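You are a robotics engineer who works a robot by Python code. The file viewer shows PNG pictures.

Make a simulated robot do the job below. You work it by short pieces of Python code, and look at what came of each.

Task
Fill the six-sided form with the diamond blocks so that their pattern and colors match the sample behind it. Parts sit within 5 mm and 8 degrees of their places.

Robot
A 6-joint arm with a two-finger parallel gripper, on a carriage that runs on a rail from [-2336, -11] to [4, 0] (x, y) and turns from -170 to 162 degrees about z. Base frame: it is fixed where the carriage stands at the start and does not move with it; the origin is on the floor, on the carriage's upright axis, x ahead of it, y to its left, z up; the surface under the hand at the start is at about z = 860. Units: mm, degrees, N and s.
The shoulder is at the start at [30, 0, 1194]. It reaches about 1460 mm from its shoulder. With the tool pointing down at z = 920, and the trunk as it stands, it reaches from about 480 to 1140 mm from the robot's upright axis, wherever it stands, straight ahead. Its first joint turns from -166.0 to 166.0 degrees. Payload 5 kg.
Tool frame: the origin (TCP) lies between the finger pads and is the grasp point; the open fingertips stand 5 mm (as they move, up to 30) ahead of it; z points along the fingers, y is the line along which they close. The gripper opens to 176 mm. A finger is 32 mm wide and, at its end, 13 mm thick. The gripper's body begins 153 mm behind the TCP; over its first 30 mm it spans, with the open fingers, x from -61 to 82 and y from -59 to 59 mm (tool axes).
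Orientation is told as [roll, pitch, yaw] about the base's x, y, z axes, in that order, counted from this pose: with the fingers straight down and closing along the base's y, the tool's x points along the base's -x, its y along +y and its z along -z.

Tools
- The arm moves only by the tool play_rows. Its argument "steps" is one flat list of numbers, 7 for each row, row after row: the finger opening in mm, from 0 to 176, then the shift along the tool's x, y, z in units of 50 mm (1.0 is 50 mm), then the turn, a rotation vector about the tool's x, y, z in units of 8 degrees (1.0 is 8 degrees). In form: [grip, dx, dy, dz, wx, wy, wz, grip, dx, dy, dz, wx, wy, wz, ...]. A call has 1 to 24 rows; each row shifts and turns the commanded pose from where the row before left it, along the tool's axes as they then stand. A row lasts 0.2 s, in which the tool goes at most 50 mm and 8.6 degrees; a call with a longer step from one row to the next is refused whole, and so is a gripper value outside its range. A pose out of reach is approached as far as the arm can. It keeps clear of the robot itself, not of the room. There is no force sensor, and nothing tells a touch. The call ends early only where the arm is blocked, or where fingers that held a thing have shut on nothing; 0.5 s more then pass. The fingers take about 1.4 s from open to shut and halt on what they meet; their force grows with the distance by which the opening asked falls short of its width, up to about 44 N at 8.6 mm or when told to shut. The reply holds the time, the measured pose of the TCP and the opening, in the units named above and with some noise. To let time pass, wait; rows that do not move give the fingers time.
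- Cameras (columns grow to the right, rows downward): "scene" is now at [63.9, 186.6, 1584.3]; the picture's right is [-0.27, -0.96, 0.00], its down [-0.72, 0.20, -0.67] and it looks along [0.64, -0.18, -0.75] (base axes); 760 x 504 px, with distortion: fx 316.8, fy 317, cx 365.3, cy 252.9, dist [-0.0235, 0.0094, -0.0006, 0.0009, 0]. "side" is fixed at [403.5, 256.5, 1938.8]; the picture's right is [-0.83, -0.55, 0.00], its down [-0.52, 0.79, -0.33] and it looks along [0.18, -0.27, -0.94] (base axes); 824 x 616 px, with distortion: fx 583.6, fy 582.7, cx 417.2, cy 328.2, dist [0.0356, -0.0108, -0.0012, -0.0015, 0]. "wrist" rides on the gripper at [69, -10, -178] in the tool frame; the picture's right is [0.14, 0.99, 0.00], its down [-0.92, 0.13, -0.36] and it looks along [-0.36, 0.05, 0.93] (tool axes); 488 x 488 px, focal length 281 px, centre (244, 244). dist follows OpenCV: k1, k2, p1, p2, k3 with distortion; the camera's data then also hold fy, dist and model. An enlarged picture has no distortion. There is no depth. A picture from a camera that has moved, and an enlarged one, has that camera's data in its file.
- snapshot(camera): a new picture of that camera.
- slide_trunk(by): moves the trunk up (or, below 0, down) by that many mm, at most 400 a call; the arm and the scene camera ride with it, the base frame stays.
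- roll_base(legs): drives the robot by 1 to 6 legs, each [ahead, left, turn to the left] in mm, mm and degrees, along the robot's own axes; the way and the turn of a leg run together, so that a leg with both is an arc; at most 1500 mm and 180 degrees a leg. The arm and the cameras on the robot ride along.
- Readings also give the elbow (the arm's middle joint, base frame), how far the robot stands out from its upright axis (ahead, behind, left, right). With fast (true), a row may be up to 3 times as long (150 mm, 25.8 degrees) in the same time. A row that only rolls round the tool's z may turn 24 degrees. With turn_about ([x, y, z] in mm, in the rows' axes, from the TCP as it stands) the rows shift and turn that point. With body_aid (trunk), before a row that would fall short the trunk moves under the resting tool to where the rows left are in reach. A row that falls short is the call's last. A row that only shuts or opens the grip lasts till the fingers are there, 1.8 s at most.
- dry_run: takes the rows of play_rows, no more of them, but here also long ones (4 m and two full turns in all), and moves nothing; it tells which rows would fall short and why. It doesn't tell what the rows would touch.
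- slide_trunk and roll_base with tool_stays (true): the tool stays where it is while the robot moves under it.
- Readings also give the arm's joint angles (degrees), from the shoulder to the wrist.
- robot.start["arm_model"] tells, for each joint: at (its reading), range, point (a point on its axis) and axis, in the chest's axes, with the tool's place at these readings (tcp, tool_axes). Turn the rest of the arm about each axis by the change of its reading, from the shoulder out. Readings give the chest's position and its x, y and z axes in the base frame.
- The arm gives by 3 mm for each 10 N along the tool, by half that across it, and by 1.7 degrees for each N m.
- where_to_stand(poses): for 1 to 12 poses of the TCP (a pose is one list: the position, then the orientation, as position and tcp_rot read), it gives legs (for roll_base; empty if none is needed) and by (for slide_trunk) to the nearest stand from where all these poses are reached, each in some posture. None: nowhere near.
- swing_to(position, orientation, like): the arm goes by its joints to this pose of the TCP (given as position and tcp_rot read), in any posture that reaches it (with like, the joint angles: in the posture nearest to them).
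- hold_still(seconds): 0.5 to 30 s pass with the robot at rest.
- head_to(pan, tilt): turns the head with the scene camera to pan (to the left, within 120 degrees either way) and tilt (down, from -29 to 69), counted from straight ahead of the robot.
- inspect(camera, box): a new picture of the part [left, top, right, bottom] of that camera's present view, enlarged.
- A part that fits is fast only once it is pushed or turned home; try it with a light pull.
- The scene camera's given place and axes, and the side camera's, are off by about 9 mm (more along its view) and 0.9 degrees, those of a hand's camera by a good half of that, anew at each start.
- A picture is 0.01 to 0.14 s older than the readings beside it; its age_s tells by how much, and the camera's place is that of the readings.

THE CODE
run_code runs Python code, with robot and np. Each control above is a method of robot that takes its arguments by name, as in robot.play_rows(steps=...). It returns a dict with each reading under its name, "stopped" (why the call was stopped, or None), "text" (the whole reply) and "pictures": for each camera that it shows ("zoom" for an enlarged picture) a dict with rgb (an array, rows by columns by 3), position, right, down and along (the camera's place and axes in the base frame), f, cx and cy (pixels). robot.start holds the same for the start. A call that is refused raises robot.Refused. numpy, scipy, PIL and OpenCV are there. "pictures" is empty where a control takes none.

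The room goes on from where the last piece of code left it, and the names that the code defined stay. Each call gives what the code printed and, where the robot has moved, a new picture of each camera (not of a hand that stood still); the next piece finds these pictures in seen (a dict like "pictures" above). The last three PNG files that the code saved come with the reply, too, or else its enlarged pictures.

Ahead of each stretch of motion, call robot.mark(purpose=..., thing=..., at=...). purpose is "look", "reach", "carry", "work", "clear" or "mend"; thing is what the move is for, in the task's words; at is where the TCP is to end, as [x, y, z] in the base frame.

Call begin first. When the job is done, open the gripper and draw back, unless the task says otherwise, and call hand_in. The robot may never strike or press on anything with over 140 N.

Request:
begin()

```text
The code runs in /workdir/runs/start0.
time: 0.0
position: [604.3, -220.2, 1165.8]
tcp_rot: [0.0, 0.1, 0.0]
grip_width: 176.2
joint angles: [20.9, 18.4, 0.0, 116.2, 0.0, 45.5, -20.9]
elbow: [260.7, -90.2, 1796.7]
trunk travel left (down, up): [-161.0, 189.0]
robot x, y, heading: [-0.7, 2.0, 0.3]
stands out: [673.0, 2567.0, 348.0, 339.0]
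chest position: [-0.5, -0.5, 1194.2]
chest axes: [[1.0, 0.0, 0.0], [0.0, 1.0, 0.0], [0.0, 0.0, 1.0]]
head pan, tilt: [-15.6, 48.3]
at 0 s; pictures: scene, wrist, side
```

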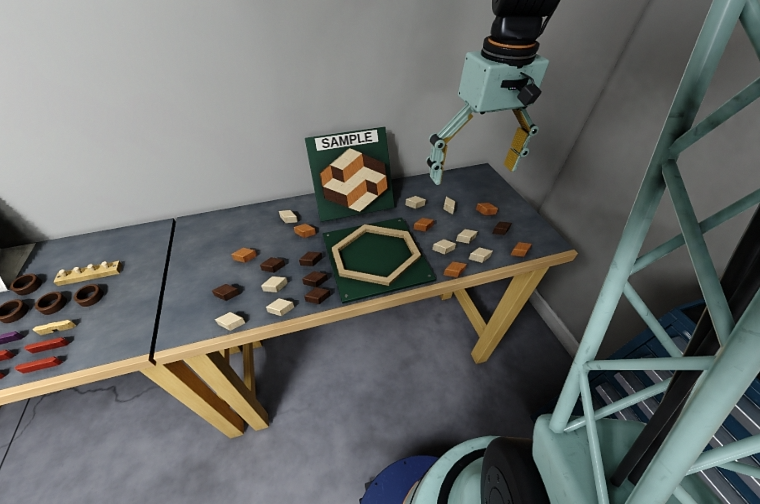

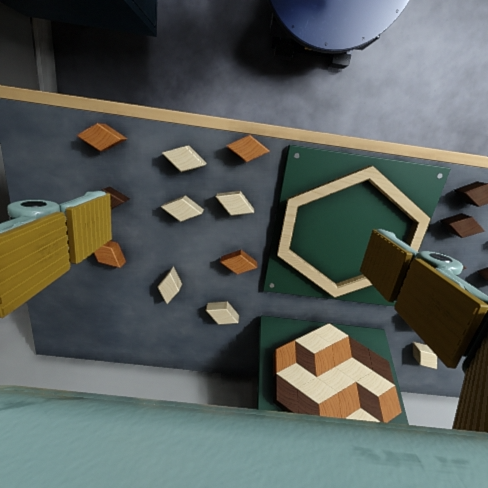

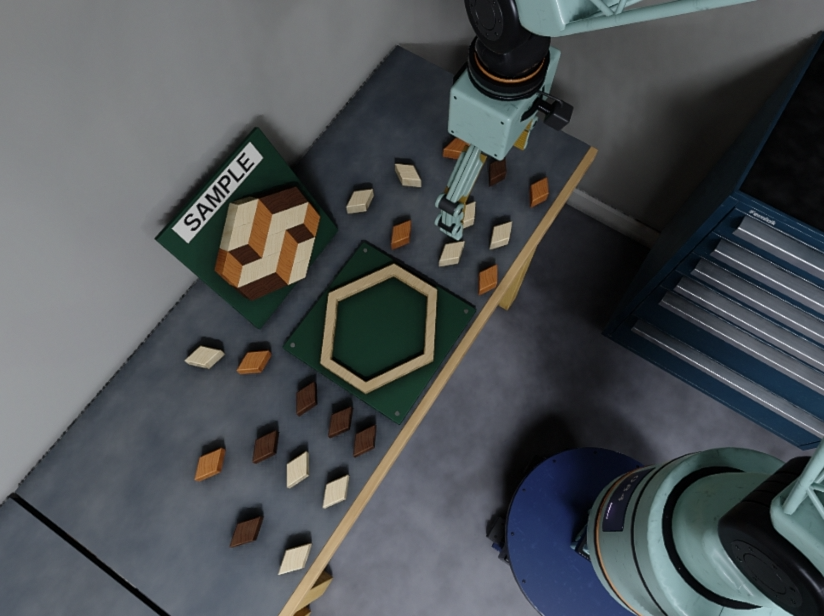

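```python
print(robot.start.keys())
print(robot.start['text'])
print(robot.start['arm_model'])
for k,v in robot.start['pictures'].items():
    print(k,{a:(b if a!='rgb' else b.shape) for a,b in v.items()})
z1=robot.inspect(camera='side',box=[195,170,345,320])
z2=robot.inspect(camera='scene',box=[300,125,410,225])
z3=robot.inspect(camera='side',box=[275,230,485,430])
for z in (z1,z2,z3):
    print({a:(b if a!='rgb' else b.shape) for a,b in z['pictures']['zoom'].items()})
```

```text
dict_keys(['stopped', 'text', 'time', 'position', 'tcp_rot', 'grip_width', 'joint angles', 'elbow', 'trunk travel left (down, up)', 'robot x, y, heading', 'stands out', 'chest position', 'chest axes', 'head pan, tilt', 'pictures', 'arm_model'])
time: 0.0
position: [604.3, -220.2, 1165.8]
tcp_rot: [0.0, 0.1, 0.0]
grip_width: 176.2
joint angles: [20.9, 18.4, 0.0, 116.2, 0.0, 45.5, -20.9]
elbow: [260.7, -90.2, 1796.7]
trunk travel left (down, up): [-161.0, 189.0]
robot x, y, heading: [-0.7, 2.0, 0.3]
stands out: [673.0, 2567.0, 348.0, 339.0]
chest position: [-0.5, -0.5, 1194.2]
chest axes: [[1.0, 0.0, 0.0], [0.0, 1.0, 0.0], [0.0, 0.0, 1.0]]
head pan, tilt: [-15.6, 48.3]
{'at': [20.87, 18.35, 0.0, 116.16, 0.0, 45.5, -20.87], 'range': [[-164.0, 164.0], [-84.0, 118.0], [0.0, 0.0], [2.0, 147.0], [-164.0, 164.0], [-115.0, 115.0], [-172.0, 172.0]], 'point': [[30.0, 0.0, -178.0], [30.0, 0.0, 0.0], [87.3, -21.9, 185.0], [261.0, -88.1, 602.4], [390.8, -137.6, 529.0], [603.9, -218.9, 304.7], [603.9, -218.9, 234.7]], 'axis': [[0.0, 0.0, -1.0], [0.3563, 0.9344, 0.0], [0.0, 0.0, 0.0], [0.3563, 0.9344, 0.0], [0.6664, -0.2541, -0.701], [0.3562, 0.9344, -0.0001], [-0.0001, 0.0, -1.0]], 'slides': [False, False, False, False, False, False, False], 'tcp': [603.9, -218.9, -28.3], 'tool_axes': [[-1.0, -0.0001, 0.0001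], [-0.0001, 1.0, 0.0], [-0.0001, 0.0, -1.0]]}
scene {'position': array([  63.9,  186.6, 1584.3]), 'right': array([-0.2683, -0.9633,  0.    ]), 'down': array([-0.7189,  0.2002, -0.6656]), 'along': array([ 0.6412, -0.1786, -0.7463]), 'f': 316.8, 'cx': 365.3, 'cy': 252.9, 'fy': 317.0, 'dist': array([-0.0235,  0.0094, -0.0006,  0.0009,  0.    ]), 'model': 'radial', 'age_s': 0.033, 'rgb': (504, 760, 3)}
wrist {'position': array([ 534. , -227.5, 1343.9]), 'right': array([-0.1387,  0.9903, -0.0012]), 'down': array([0.923 , 0.1297, 0.3624]), 'along': array([ 0.359 ,  0.0492, -0.9321]), 'f': 280.8, 'cx': 244.0, 'cy': 244.0, 'age_s': 0.016, 'rgb': (488, 488, 3)}
side {'position': array([ 403.5,  256.5, 1938.8]), 'right': array([-0.832 , -0.5548,  0.    ]), 'down': array([-0.5238,  0.7854, -0.3298]), 'along': array([ 0.183 , -0.2744, -0.944 ]), 'f': 583.6, 'cx': 417.2, 'cy': 328.2, 'fy': 582.7, 'dist': array([ 0.0356, -0.0108, -0.0012, -0.0015,  0.    ]), 'model': 'radial', 'age_s': 0.014, 'rgb': (616, 824, 3)}
{'position': array([ 403.5,  256.5, 1938.8]), 'right': array([-0.832 , -0.5548,  0.    ]), 'down': array([-0.5238,  0.7854, -0.3298]), 'along': array([ 0.183 , -0.2744, -0.944 ]), 'f': 2391.3, 'cx': 1011.2, 'cy': 646.2, 'age_s': 0.014, 'rgb': (613, 824, 3)}
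{'position': array([  63.9,  186.6, 1584.3]), 'right': array([-0.2683, -0.9633,  0.    ]), 'down': array([-0.7189,  0.2002, -0.6656]), 'along': array([ 0.6412, -0.1786, -0.7463]), 'f': 1591.8, 'cx': 432.3, 'cy': 644.6, 'age_s': 0.033, 'rgb': (505, 760, 3)}
{'position': array([ 403.5,  256.5, 1938.8]), 'right': array([-0.832 , -0.5548,  0.    ]), 'down': array([-0.5238,  0.7854, -0.3298]), 'along': array([ 0.183 , -0.2744, -0.944 ]), 'f': 1787.9, 'cx': 525.1, 'cy': 300.8, 'age_s': 0.014, 'rgb': (613, 824, 3)}
at 0 s; pictures: 002_zoom.png, 003_zoom.png, 004_zoom.png
```

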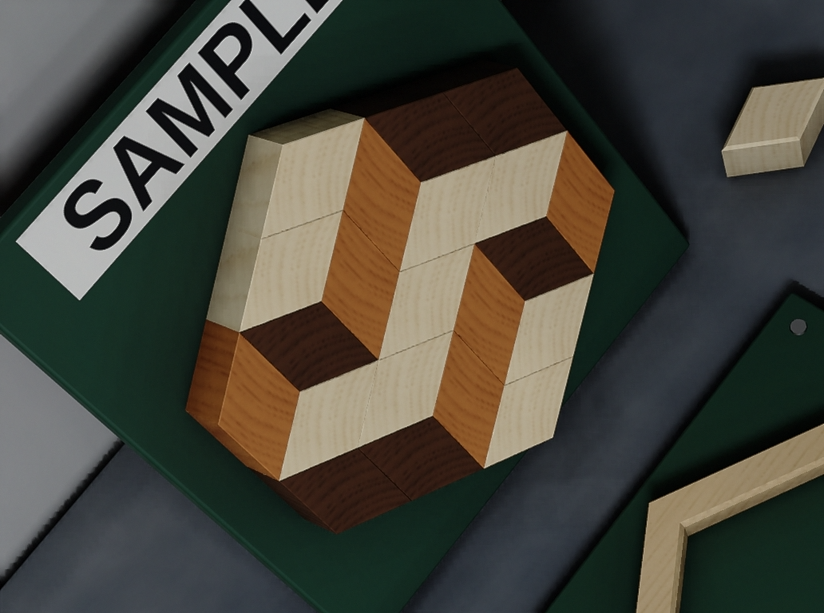

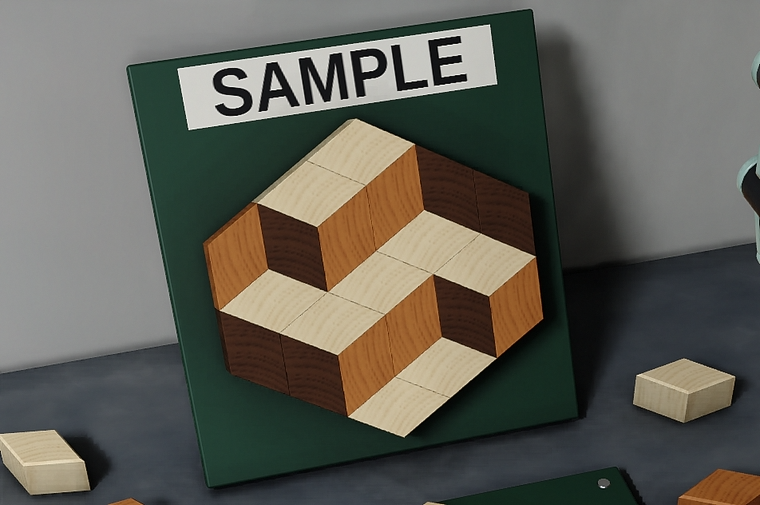

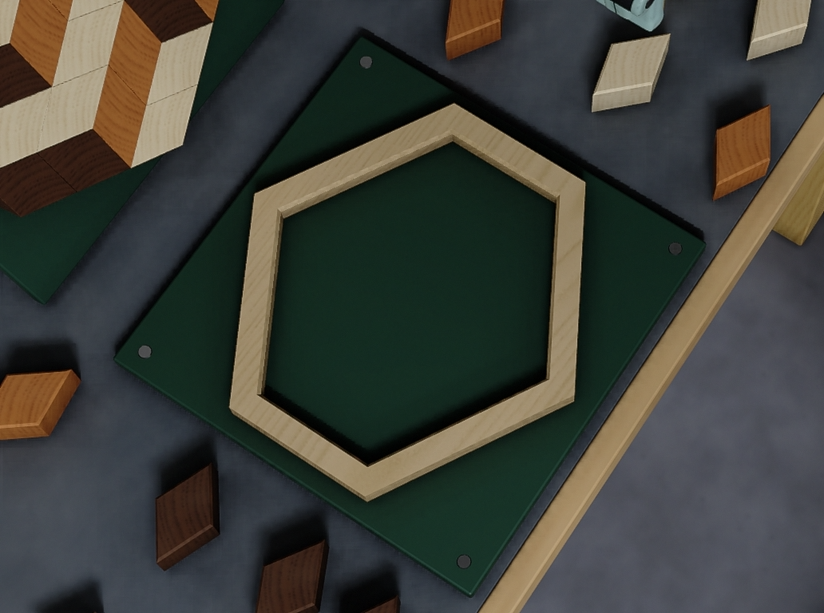

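```python
import cv2, pickle
from PIL import Image
Z={}
def insp(cam,box,name=None):
    r=robot.inspect(camera=cam,box=box); p=r['pictures']['zoom']
    if name: Z[name]=p
    return p
Z['side_sample']=z1['pictures']['zoom'];Z['scene_sample']=z2['pictures']['zoom'];Z['side_form']=z3['pictures']['zoom']
p=insp('scene',[320,215,440,305],'scene_form')
p=insp('wrist',[260,135,450,325],'w0_form')
p=insp('wrist',[145,180,275,335],'w0_tiles')
print({a:(b if a!='rgb' else b.shape) for a,b in p.items()})
```

```text
{'position': array([ 534. , -227.5, 1343.9]), 'right': array([-0.1387,  0.9903, -0.0012]), 'down': array([0.923 , 0.1297, 0.3624]), 'along': array([ 0.359 ,  0.0492, -0.9321]), 'f': 884.0, 'cx': 351.0, 'cy': 201.5, 'age_s': 0.016, 'rgb': (488, 488, 3)}
at 0 s; pictures: 005_zoom.png, 006_zoom.png, 007_zoom.png
```

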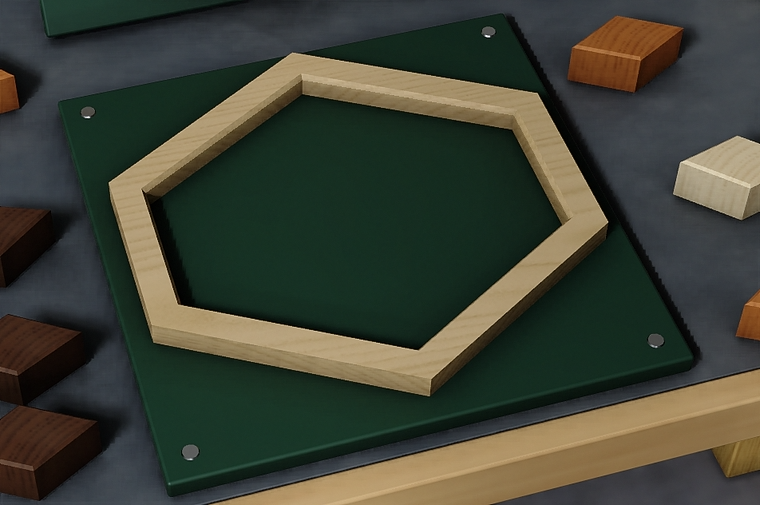

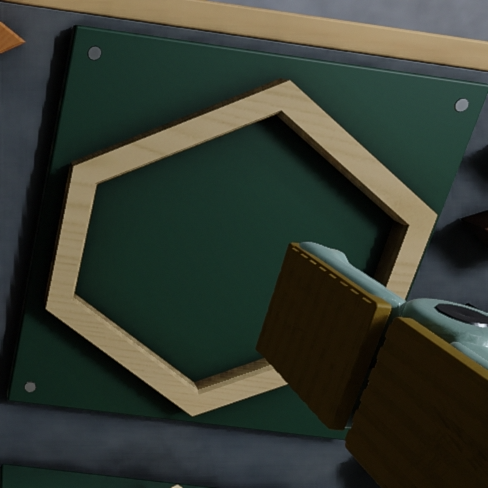

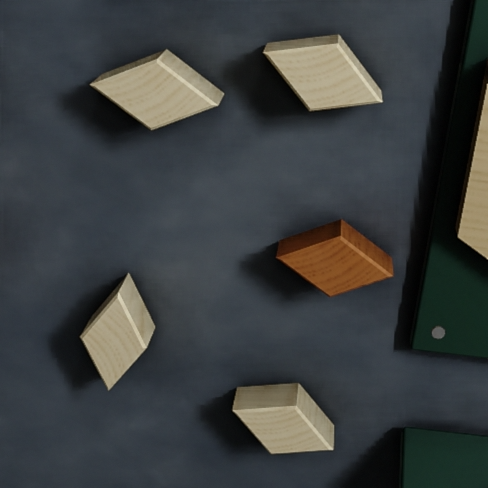

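```python
p=insp('scene',[400,185,510,285],'scene_R')
p=insp('scene',[205,240,335,335],'scene_L')
p=insp('scene',[415,100,545,190],'scene_fingers')
```

```text
at 0 s; pictures: 008_zoom.png, 009_zoom.png, 010_zoom.png
```

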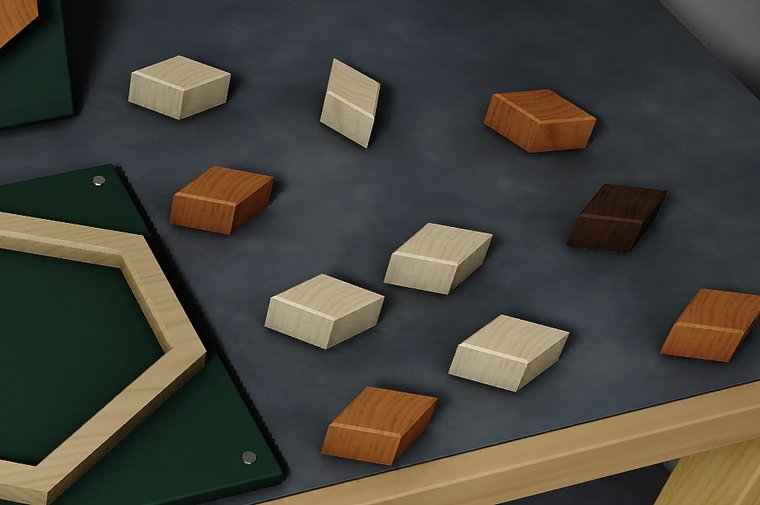

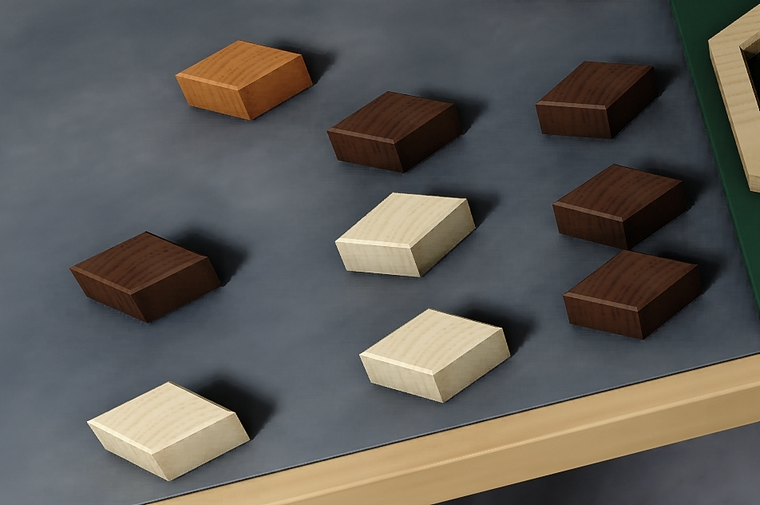

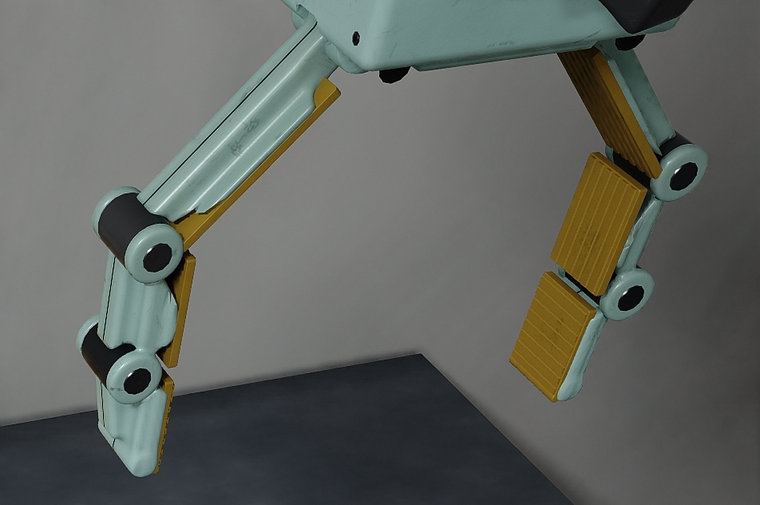

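```python
from scipy.spatial.transform import Rotation as Rot
from scipy.optimize import least_squares
from scipy.ndimage import map_coordinates, gaussian_filter
import time
SZ={'scene':(760,504),'side':(824,616),'wrist':(488,488)}
def mosaic(cam,box,zoom):
    W,H=SZ[cam]; w,h=W/zoom,H/zoom
    l,t,r,b=box
    nx=max(1,int(np.ceil((r-l-w)/(w*0.92)))+1); ny=max(1,int(np.ceil((b-t-h)/(h*0.92)))+1)
    xs=np.linspace(l,r-w,nx) if nx>1 else [(l+r-w)/2]; ys=np.linspace(t,b-h,ny) if ny>1 else [(t+b-h)/2]
    ps=[];rs=[]
    for y in ys:
        for x in xs:
            x=min(max(x,0),W-w); y=min(max(y,0),H-h)
            rr=robot.inspect(camera=cam,box=[int(round(x)),int(round(y)),int(round(x+w)),int(round(y+h))])
            ps.append(rr['pictures']['zoom']); rs.append({k:v for k,v in rr.items() if k!='pictures'})
    F=np.median([p['f'] for p in ps])
    x0=min(-p['cx']/p['f'] for p in ps); x1=max((p['rgb'].shape[1]-p['cx'])/p['f'] for p in ps)
    y0=min(-p['cy']/p['f'] for p in ps); y1=max((p['rgb'].shape[0]-p['cy'])/p['f'] for p in ps)
    cx,cy=-x0*F,-y0*F; MW,MH=int(round((x1-x0)*F)),int(round((y1-y0)*F))
    acc=np.zeros((MH,MW,3),np.float32); wt=np.zeros((MH,MW),np.float32)
    for p in ps:
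        s=F/p['f']; M=np.array([[s,0,cx-0.5-s*(p['cx']-0.5)],[0,s,cy-0.5-s*(p['cy']-0.5)]])
        hh,ww=p['rgb'].shape[:2]
        m=np.minimum.outer(np.minimum(np.arange(hh),np.arange(hh)[::-1]),np.minimum(np.arange(ww),np.arange(ww)[::-1])).astype(np.float32)
        m=np.clip(m-1,0.001,15)
        mw=cv2.warpAffine(m,M,(MW,MH)); im=cv2.warpAffine(p['rgb'].astype(np.float32),M,(MW,MH),flags=cv2.INTER_CUBIC,borderMode=cv2.BORDER_REPLICATE)
        acc+=im*mw[...,None]; wt+=mw
    rgb=np.clip(acc/np.maximum(wt,1e-6)[...,None],0,255).astype(np.uint8)
    out=dict(rgb=rgb,f=F,cx=cx,cy=cy,cam=cam,valid=wt>0,rs=rs)
    for k in ('position','right','down','along'): out[k]=np.mean([p[k] for p in ps],axis=0)
    out['all']=[{k:p[k] for k in ('position','right','down','along')} for p in ps]
    return out
def save(img,name,maxw=1400):
    im=Image.fromarray(img)
    if max(im.size)>maxw:
        s=maxw/max(im.size); im=im.resize((int(im.size[0]*s),int(im.size[1]*s)),Image.LANCZOS)
    im.save(name); return im.size
t=time.time()
M0={}
M0['side']=mosaic('side',[150,110,570,590],6)
M0['scene']=mosaic('scene',[200,110,545,340],6)
M0['wrist']=mosaic('wrist',[60,105,488,430],5)
print(time.time()-t)
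for k,m in M0.items():
    print(k,m['rgb'].shape,m['f'],m['cx'],m['cy'],save(m['rgb'],f'm_{k}.png'))
print(M0['wrist']['rs'][0]); print(np.std([a['position'] for a in M0['wrist']['all']],axis=0))
```

```text
56.16603183746338
side (2858, 2508, 3) 3487.0 1590.9237005519778 1298.6144705949723 (1228, 1400)
scene (1378, 2063, 3) 1877.7 989.9486580410606 854.8233265611633 (1400, 935)
wrist (1618, 2131, 3) 1398.1 916.2 692.2 (1400, 1062)
{'stopped': None, 'text': '4.98 times; it has an f, cx and cy of its own', '4.98 times; it has an f, cx and cy of its own': ''}
[0.00000000e+00 0.00000000e+00 2.27373675e-13]
at 0 s; pictures: m_side.png, m_scene.png, m_wrist.png
```

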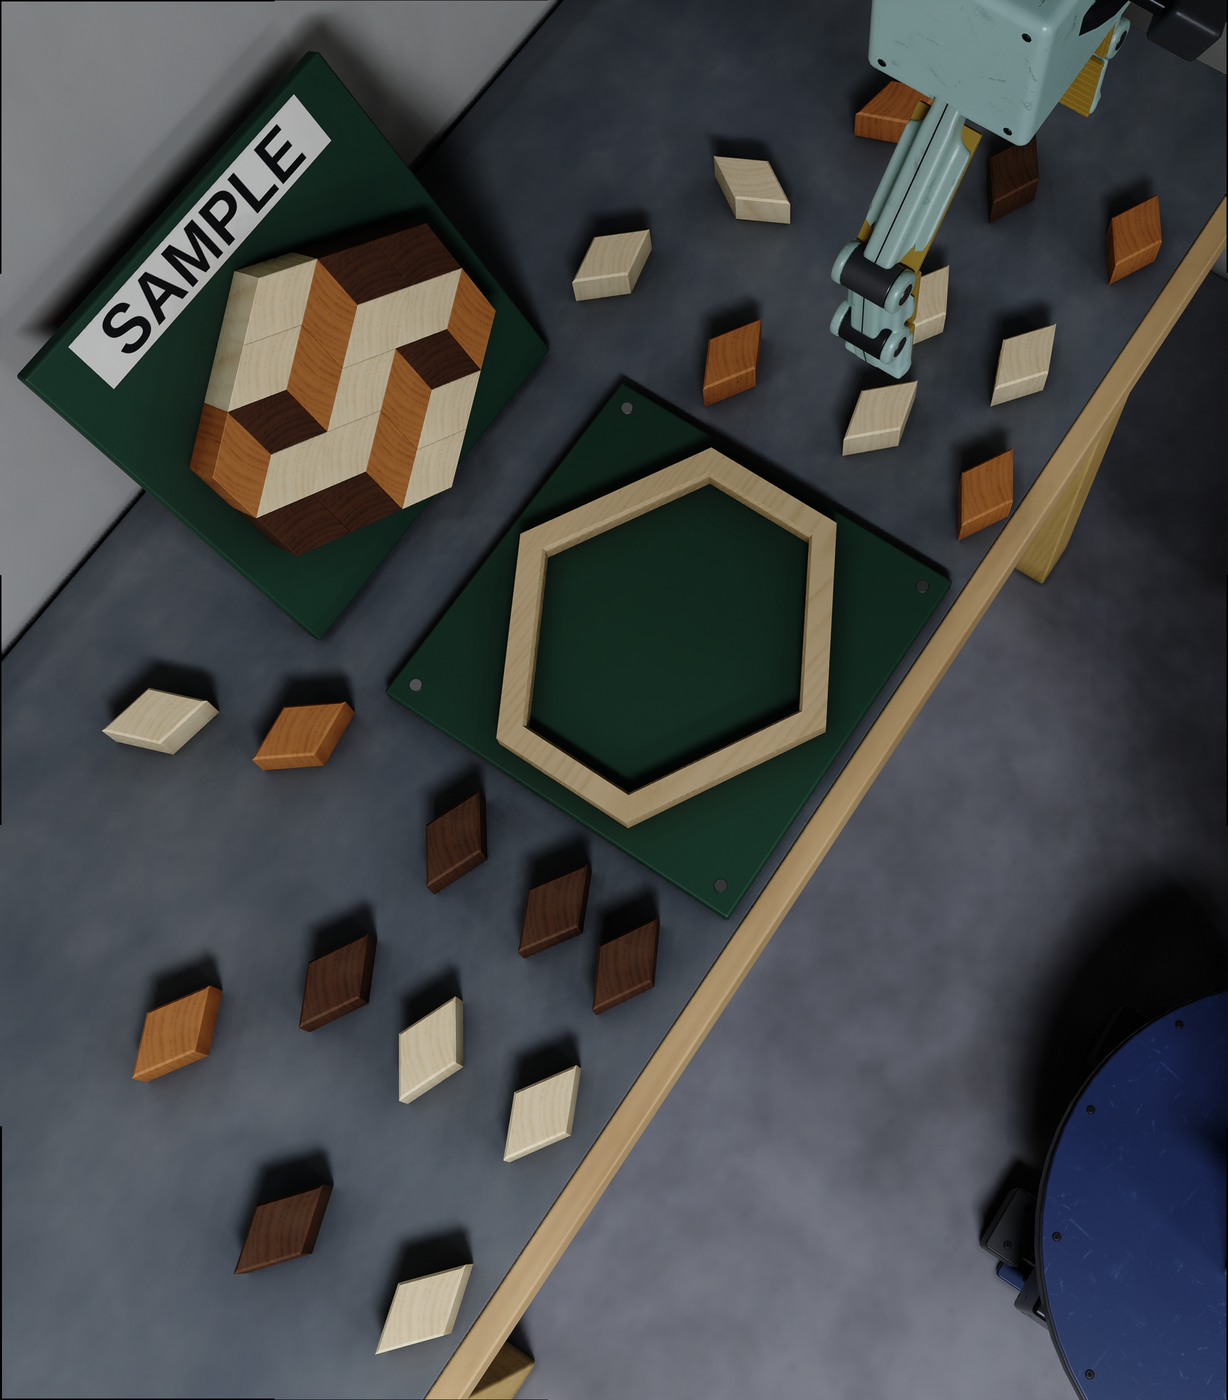

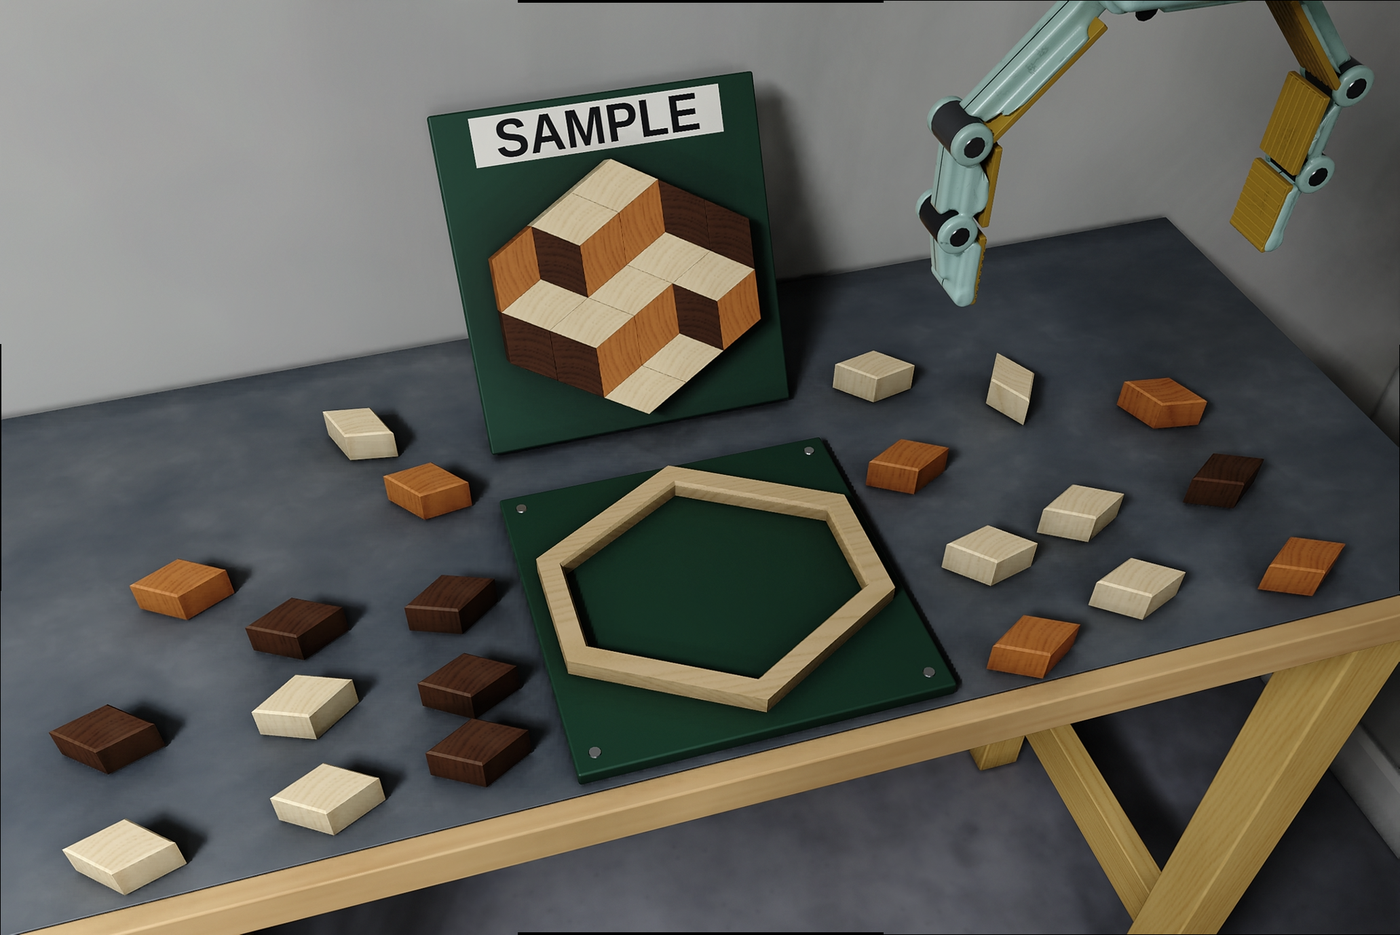

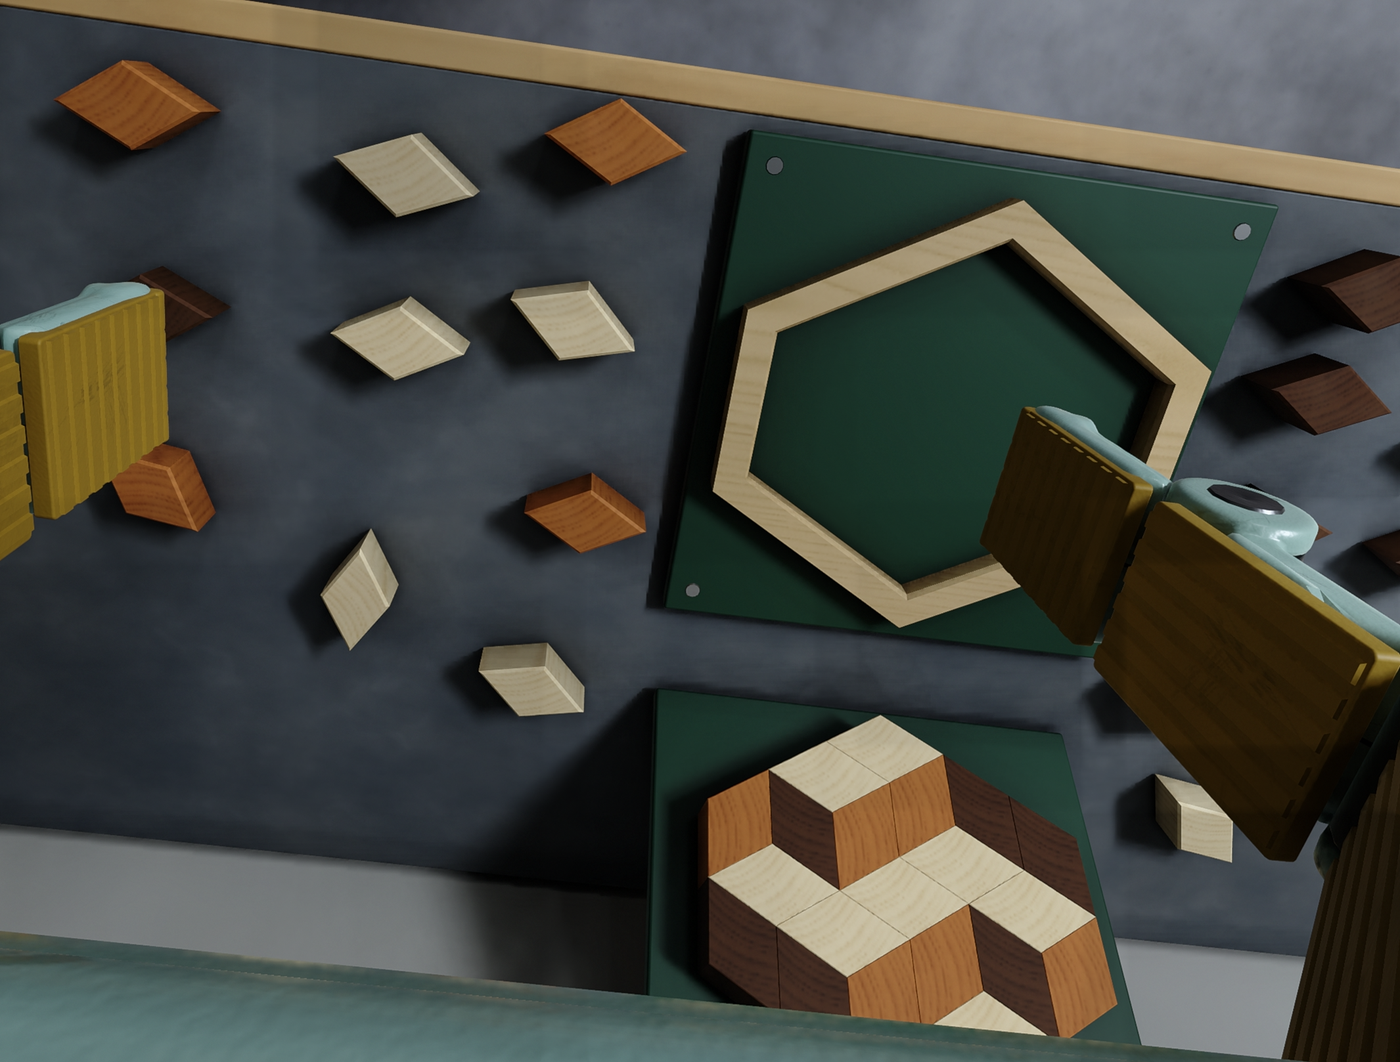

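```python
sc={'side':2858/1400,'scene':2063/1400,'wrist':2131/1400}
pts={
'sA':dict(scene=(595,752),side=(720,885),wrist=(1242,231)),
'sB':dict(scene=(929,672),side=(922,586),wrist=(774,165)),
'sC':dict(scene=(809,450),side=(627,408),wrist=(692,590)),
'sD':dict(scene=(521,509),side=(415,684)),
'oN':dict(scene=(767,698),side=(826,729),wrist=(1022,200)),
'oNR':dict(scene=(894,587),side=(836,521),wrist=(747,309)),
'oFR':dict(scene=(845,494),side=(711,448),wrist=(713,491)),
'oF':dict(scene=(669,465),side=(520,534),wrist=(899,627)),
'oFL':dict(scene=(536,559),side=(497,737)),
'oNL':dict(scene=(567,661),side=(628,824),wrist=(1211,372)),
'iN':dict(scene=(759,679),side=(801,710),wrist=(1012,239)),
'iNR':dict(scene=(866,585),side=(811,539),wrist=(777,333)),
'iFR':dict(scene=(826,510),side=(710,478),wrist=(750,472)),
'iF':dict(scene=(674,481),side=(544,551),wrist=(906,600)),
'iFL':dict(scene=(561,565),side=(524,725)),
'iNL':dict(scene=(585,646),side=(628,794),wrist=(1175,384)),
'smpB':dict(scene=(649,413),side=(452,486),wrist=(881,715)),
'smpBR':dict(scene=(760,319),side=(495,311),wrist=(708,799)),
'smpTR':dict(scene=(749,218),side=(428,224),wrist=(709,964)),
'smpT':dict(scene=(612,159),side=(258,277)),
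'smpC':dict(scene=(587,297),side=(328,430),wrist=(969,905)),
'smpL':dict(scene=(501,312),side=(257,516),wrist=(1095,917)),
't1':dict(scene=(997,353),side=(713,156),wrist=(351,650)),
't2':dict(scene=(1345,542),side=(1158,196),wrist=(55,100)),
't3':dict(scene=(63,852),side=(376,1353)),
't4':dict(scene=(323,411),side=(103,731),wrist=(1232,862)),
't5':dict(scene=(1080,623),side=(1013,450),wrist=(545,136)),
}
def camRT(m,d=None):
    R=np.stack([m['right'],m['down'],m['along']],1); U,_,Vt=np.linalg.svd(R); R=U@Vt; c=np.array(m['position'],float)
    if d is not None:
        c=c+R@d[:3]; R=R@Rot.from_rotvec(np.radians(d[3:6])).as_matrix()
    return R,c
def proj(m,RT,P):
    R,c=RT; q=(np.asarray(P,float)-c)@R
    return np.stack([m['cx']+m['f']*q[...,0]/q[...,2],m['cy']+m['f']*q[...,1]/q[...,2]],-1)
def ray(m,RT,uv):
    R,c=RT; uv=np.asarray(uv,float)
    d=np.stack([(uv[...,0]-m['cx'])/m['f'],(uv[...,1]-m['cy'])/m['f'],np.ones(uv.shape[:-1])],-1)@R.T
    return c,d
def onz(m,RT,uv,z):
    c,d=ray(m,RT,uv); return c+d*((z-c[2])/d[...,2])[...,None]
cams=['scene','side','wrist']; names=list(pts)
X0=np.array([onz(M0['side'],camRT(M0['side']),np.array(pts[n]['side'])*sc['side'],880) for n in names])
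def res(x):
    D=x[:18].reshape(3,6); X=x[18:].reshape(-1,3); r=[]
    for i,c in enumerate(cams):
        RT=camRT(M0[c],D[i]); s=0.55 if c=='wrist' else 1
        r+=list(D[i,:3]/(5.5*s))+list(D[i,3:]/(0.55*s))
        for n,P in zip(names,X):
            if c in pts[n]: r+=list((proj(M0[c],RT,P)/sc[c]-np.array(pts[n][c])-0.5)/0.8)
    return np.array(r)
s=least_squares(res,np.r_[np.zeros(18),X0.ravel()])
print(s.cost,len(s.fun)); np.set_printoptions(precision=2,suppress=True,linewidth=160)
D0=dict(zip(cams,s.x[:18].reshape(3,6))); print(D0)
X=dict(zip(names,s.x[18:].reshape(-1,3)))
for n in names: print(n,X[n])
for a,b in [('iN','iNR'),('iNR','iFR'),('iFR','iF'),('iF','iFL'),('iFL','iNL'),('iNL','iN'),('smpB','smpBR'),('smpBR','smpTR'),('smpTR','smpT'),('smpB','smpT')]: print(a,b,np.linalg.norm(X[a]-X[b]))
```

```text
49.17525413618935 170
{'scene': array([ 0.33,  4.09,  6.24,  0.41, -0.01,  0.17]), 'side': array([-1.54, -4.  , -4.38, -0.2 ,  0.03, -0.2 ]), 'wrist': array([ 0.66, -0.71, -0.9 ,  0.13, -0.02, -0.06])}
sA [549.52 105.01 864.85]
sB [ 551.4  -138.37  864.84]
sC [ 795.24 -136.45  863.54]
sD [794.81 106.92 860.96]
oN [549.83 -16.35 878.12]
oNR [ 622.39 -139.98  878.36]
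oFR [ 724.16 -138.78  878.46]
oF [794.85 -14.68 877.74]
oFL [722.87 108.07 876.98]
oNL [619.8  107.47 878.47]
iN [568.7  -16.52 878.72]
iNR [ 631.98 -121.5   875.36]
iFR [ 711.84 -119.99  876.61]
iF [776.25 -14.4  876.49]
iFL [713.9   91.26 874.57]
iNL [629.84  91.8  877.97]
smpB [850.45 -14.08 887.18]
smpBR [ 883.23 -118.72  937.78]
smpTR [ 922.21 -118.58 1009.56]
smpT [ 955.81  -14.23 1058.88]
smpC [901.39  21.54 974.82]
smpL [901.15  91.33 974.03]
t1 [ 856.78 -333.05  876.71]
t2 [ 569.12 -482.25  881.88]
t3 [559.11 442.02 875.6 ]
t4 [936.93 246.72 878.28]
t5 [ 552.43 -252.35  880.  ]
iN iNR 122.62329875743355
iNR iFR 79.88730536117895
iFR iF 123.68066934479687
iF iFL 122.69639944219894
iFL iNL 84.13369302871119
iNL iN 124.38198558272595
smpB smpBR 120.76356948804388
smpBR smpTR 81.68257302548146
smpTR smpT 120.2037930823692
smpB smpT 201.44345439645653
at 0 s; pictures: none, as the robot has not moved
```

```python
def crop(m,box,s=1,out=None,gamma=0.7,k=None):
    l,t,r,b=[int(v*s) for v in box]; im=m['rgb'][max(t,0):b,max(l,0):r]
    im=(255*(im/255.)**gamma).astype(np.uint8)
    k=k or 1300/max(im.shape[:2]); im=cv2.resize(im,None,fx=k,fy=k,interpolation=cv2.INTER_CUBIC)
    if out: Image.fromarray(im).save(out)
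    return im
crop(M0['scene'],[640,450,910,620],sc['scene'],'a.png')
crop(M0['scene'],[240,660,400,845],sc['scene'],'b.png')
crop(M0['wrist'],[700,430,1020,640],sc['wrist'],'c.png');
```

```text
at 0 s; pictures: a.png, b.png, c.png
```

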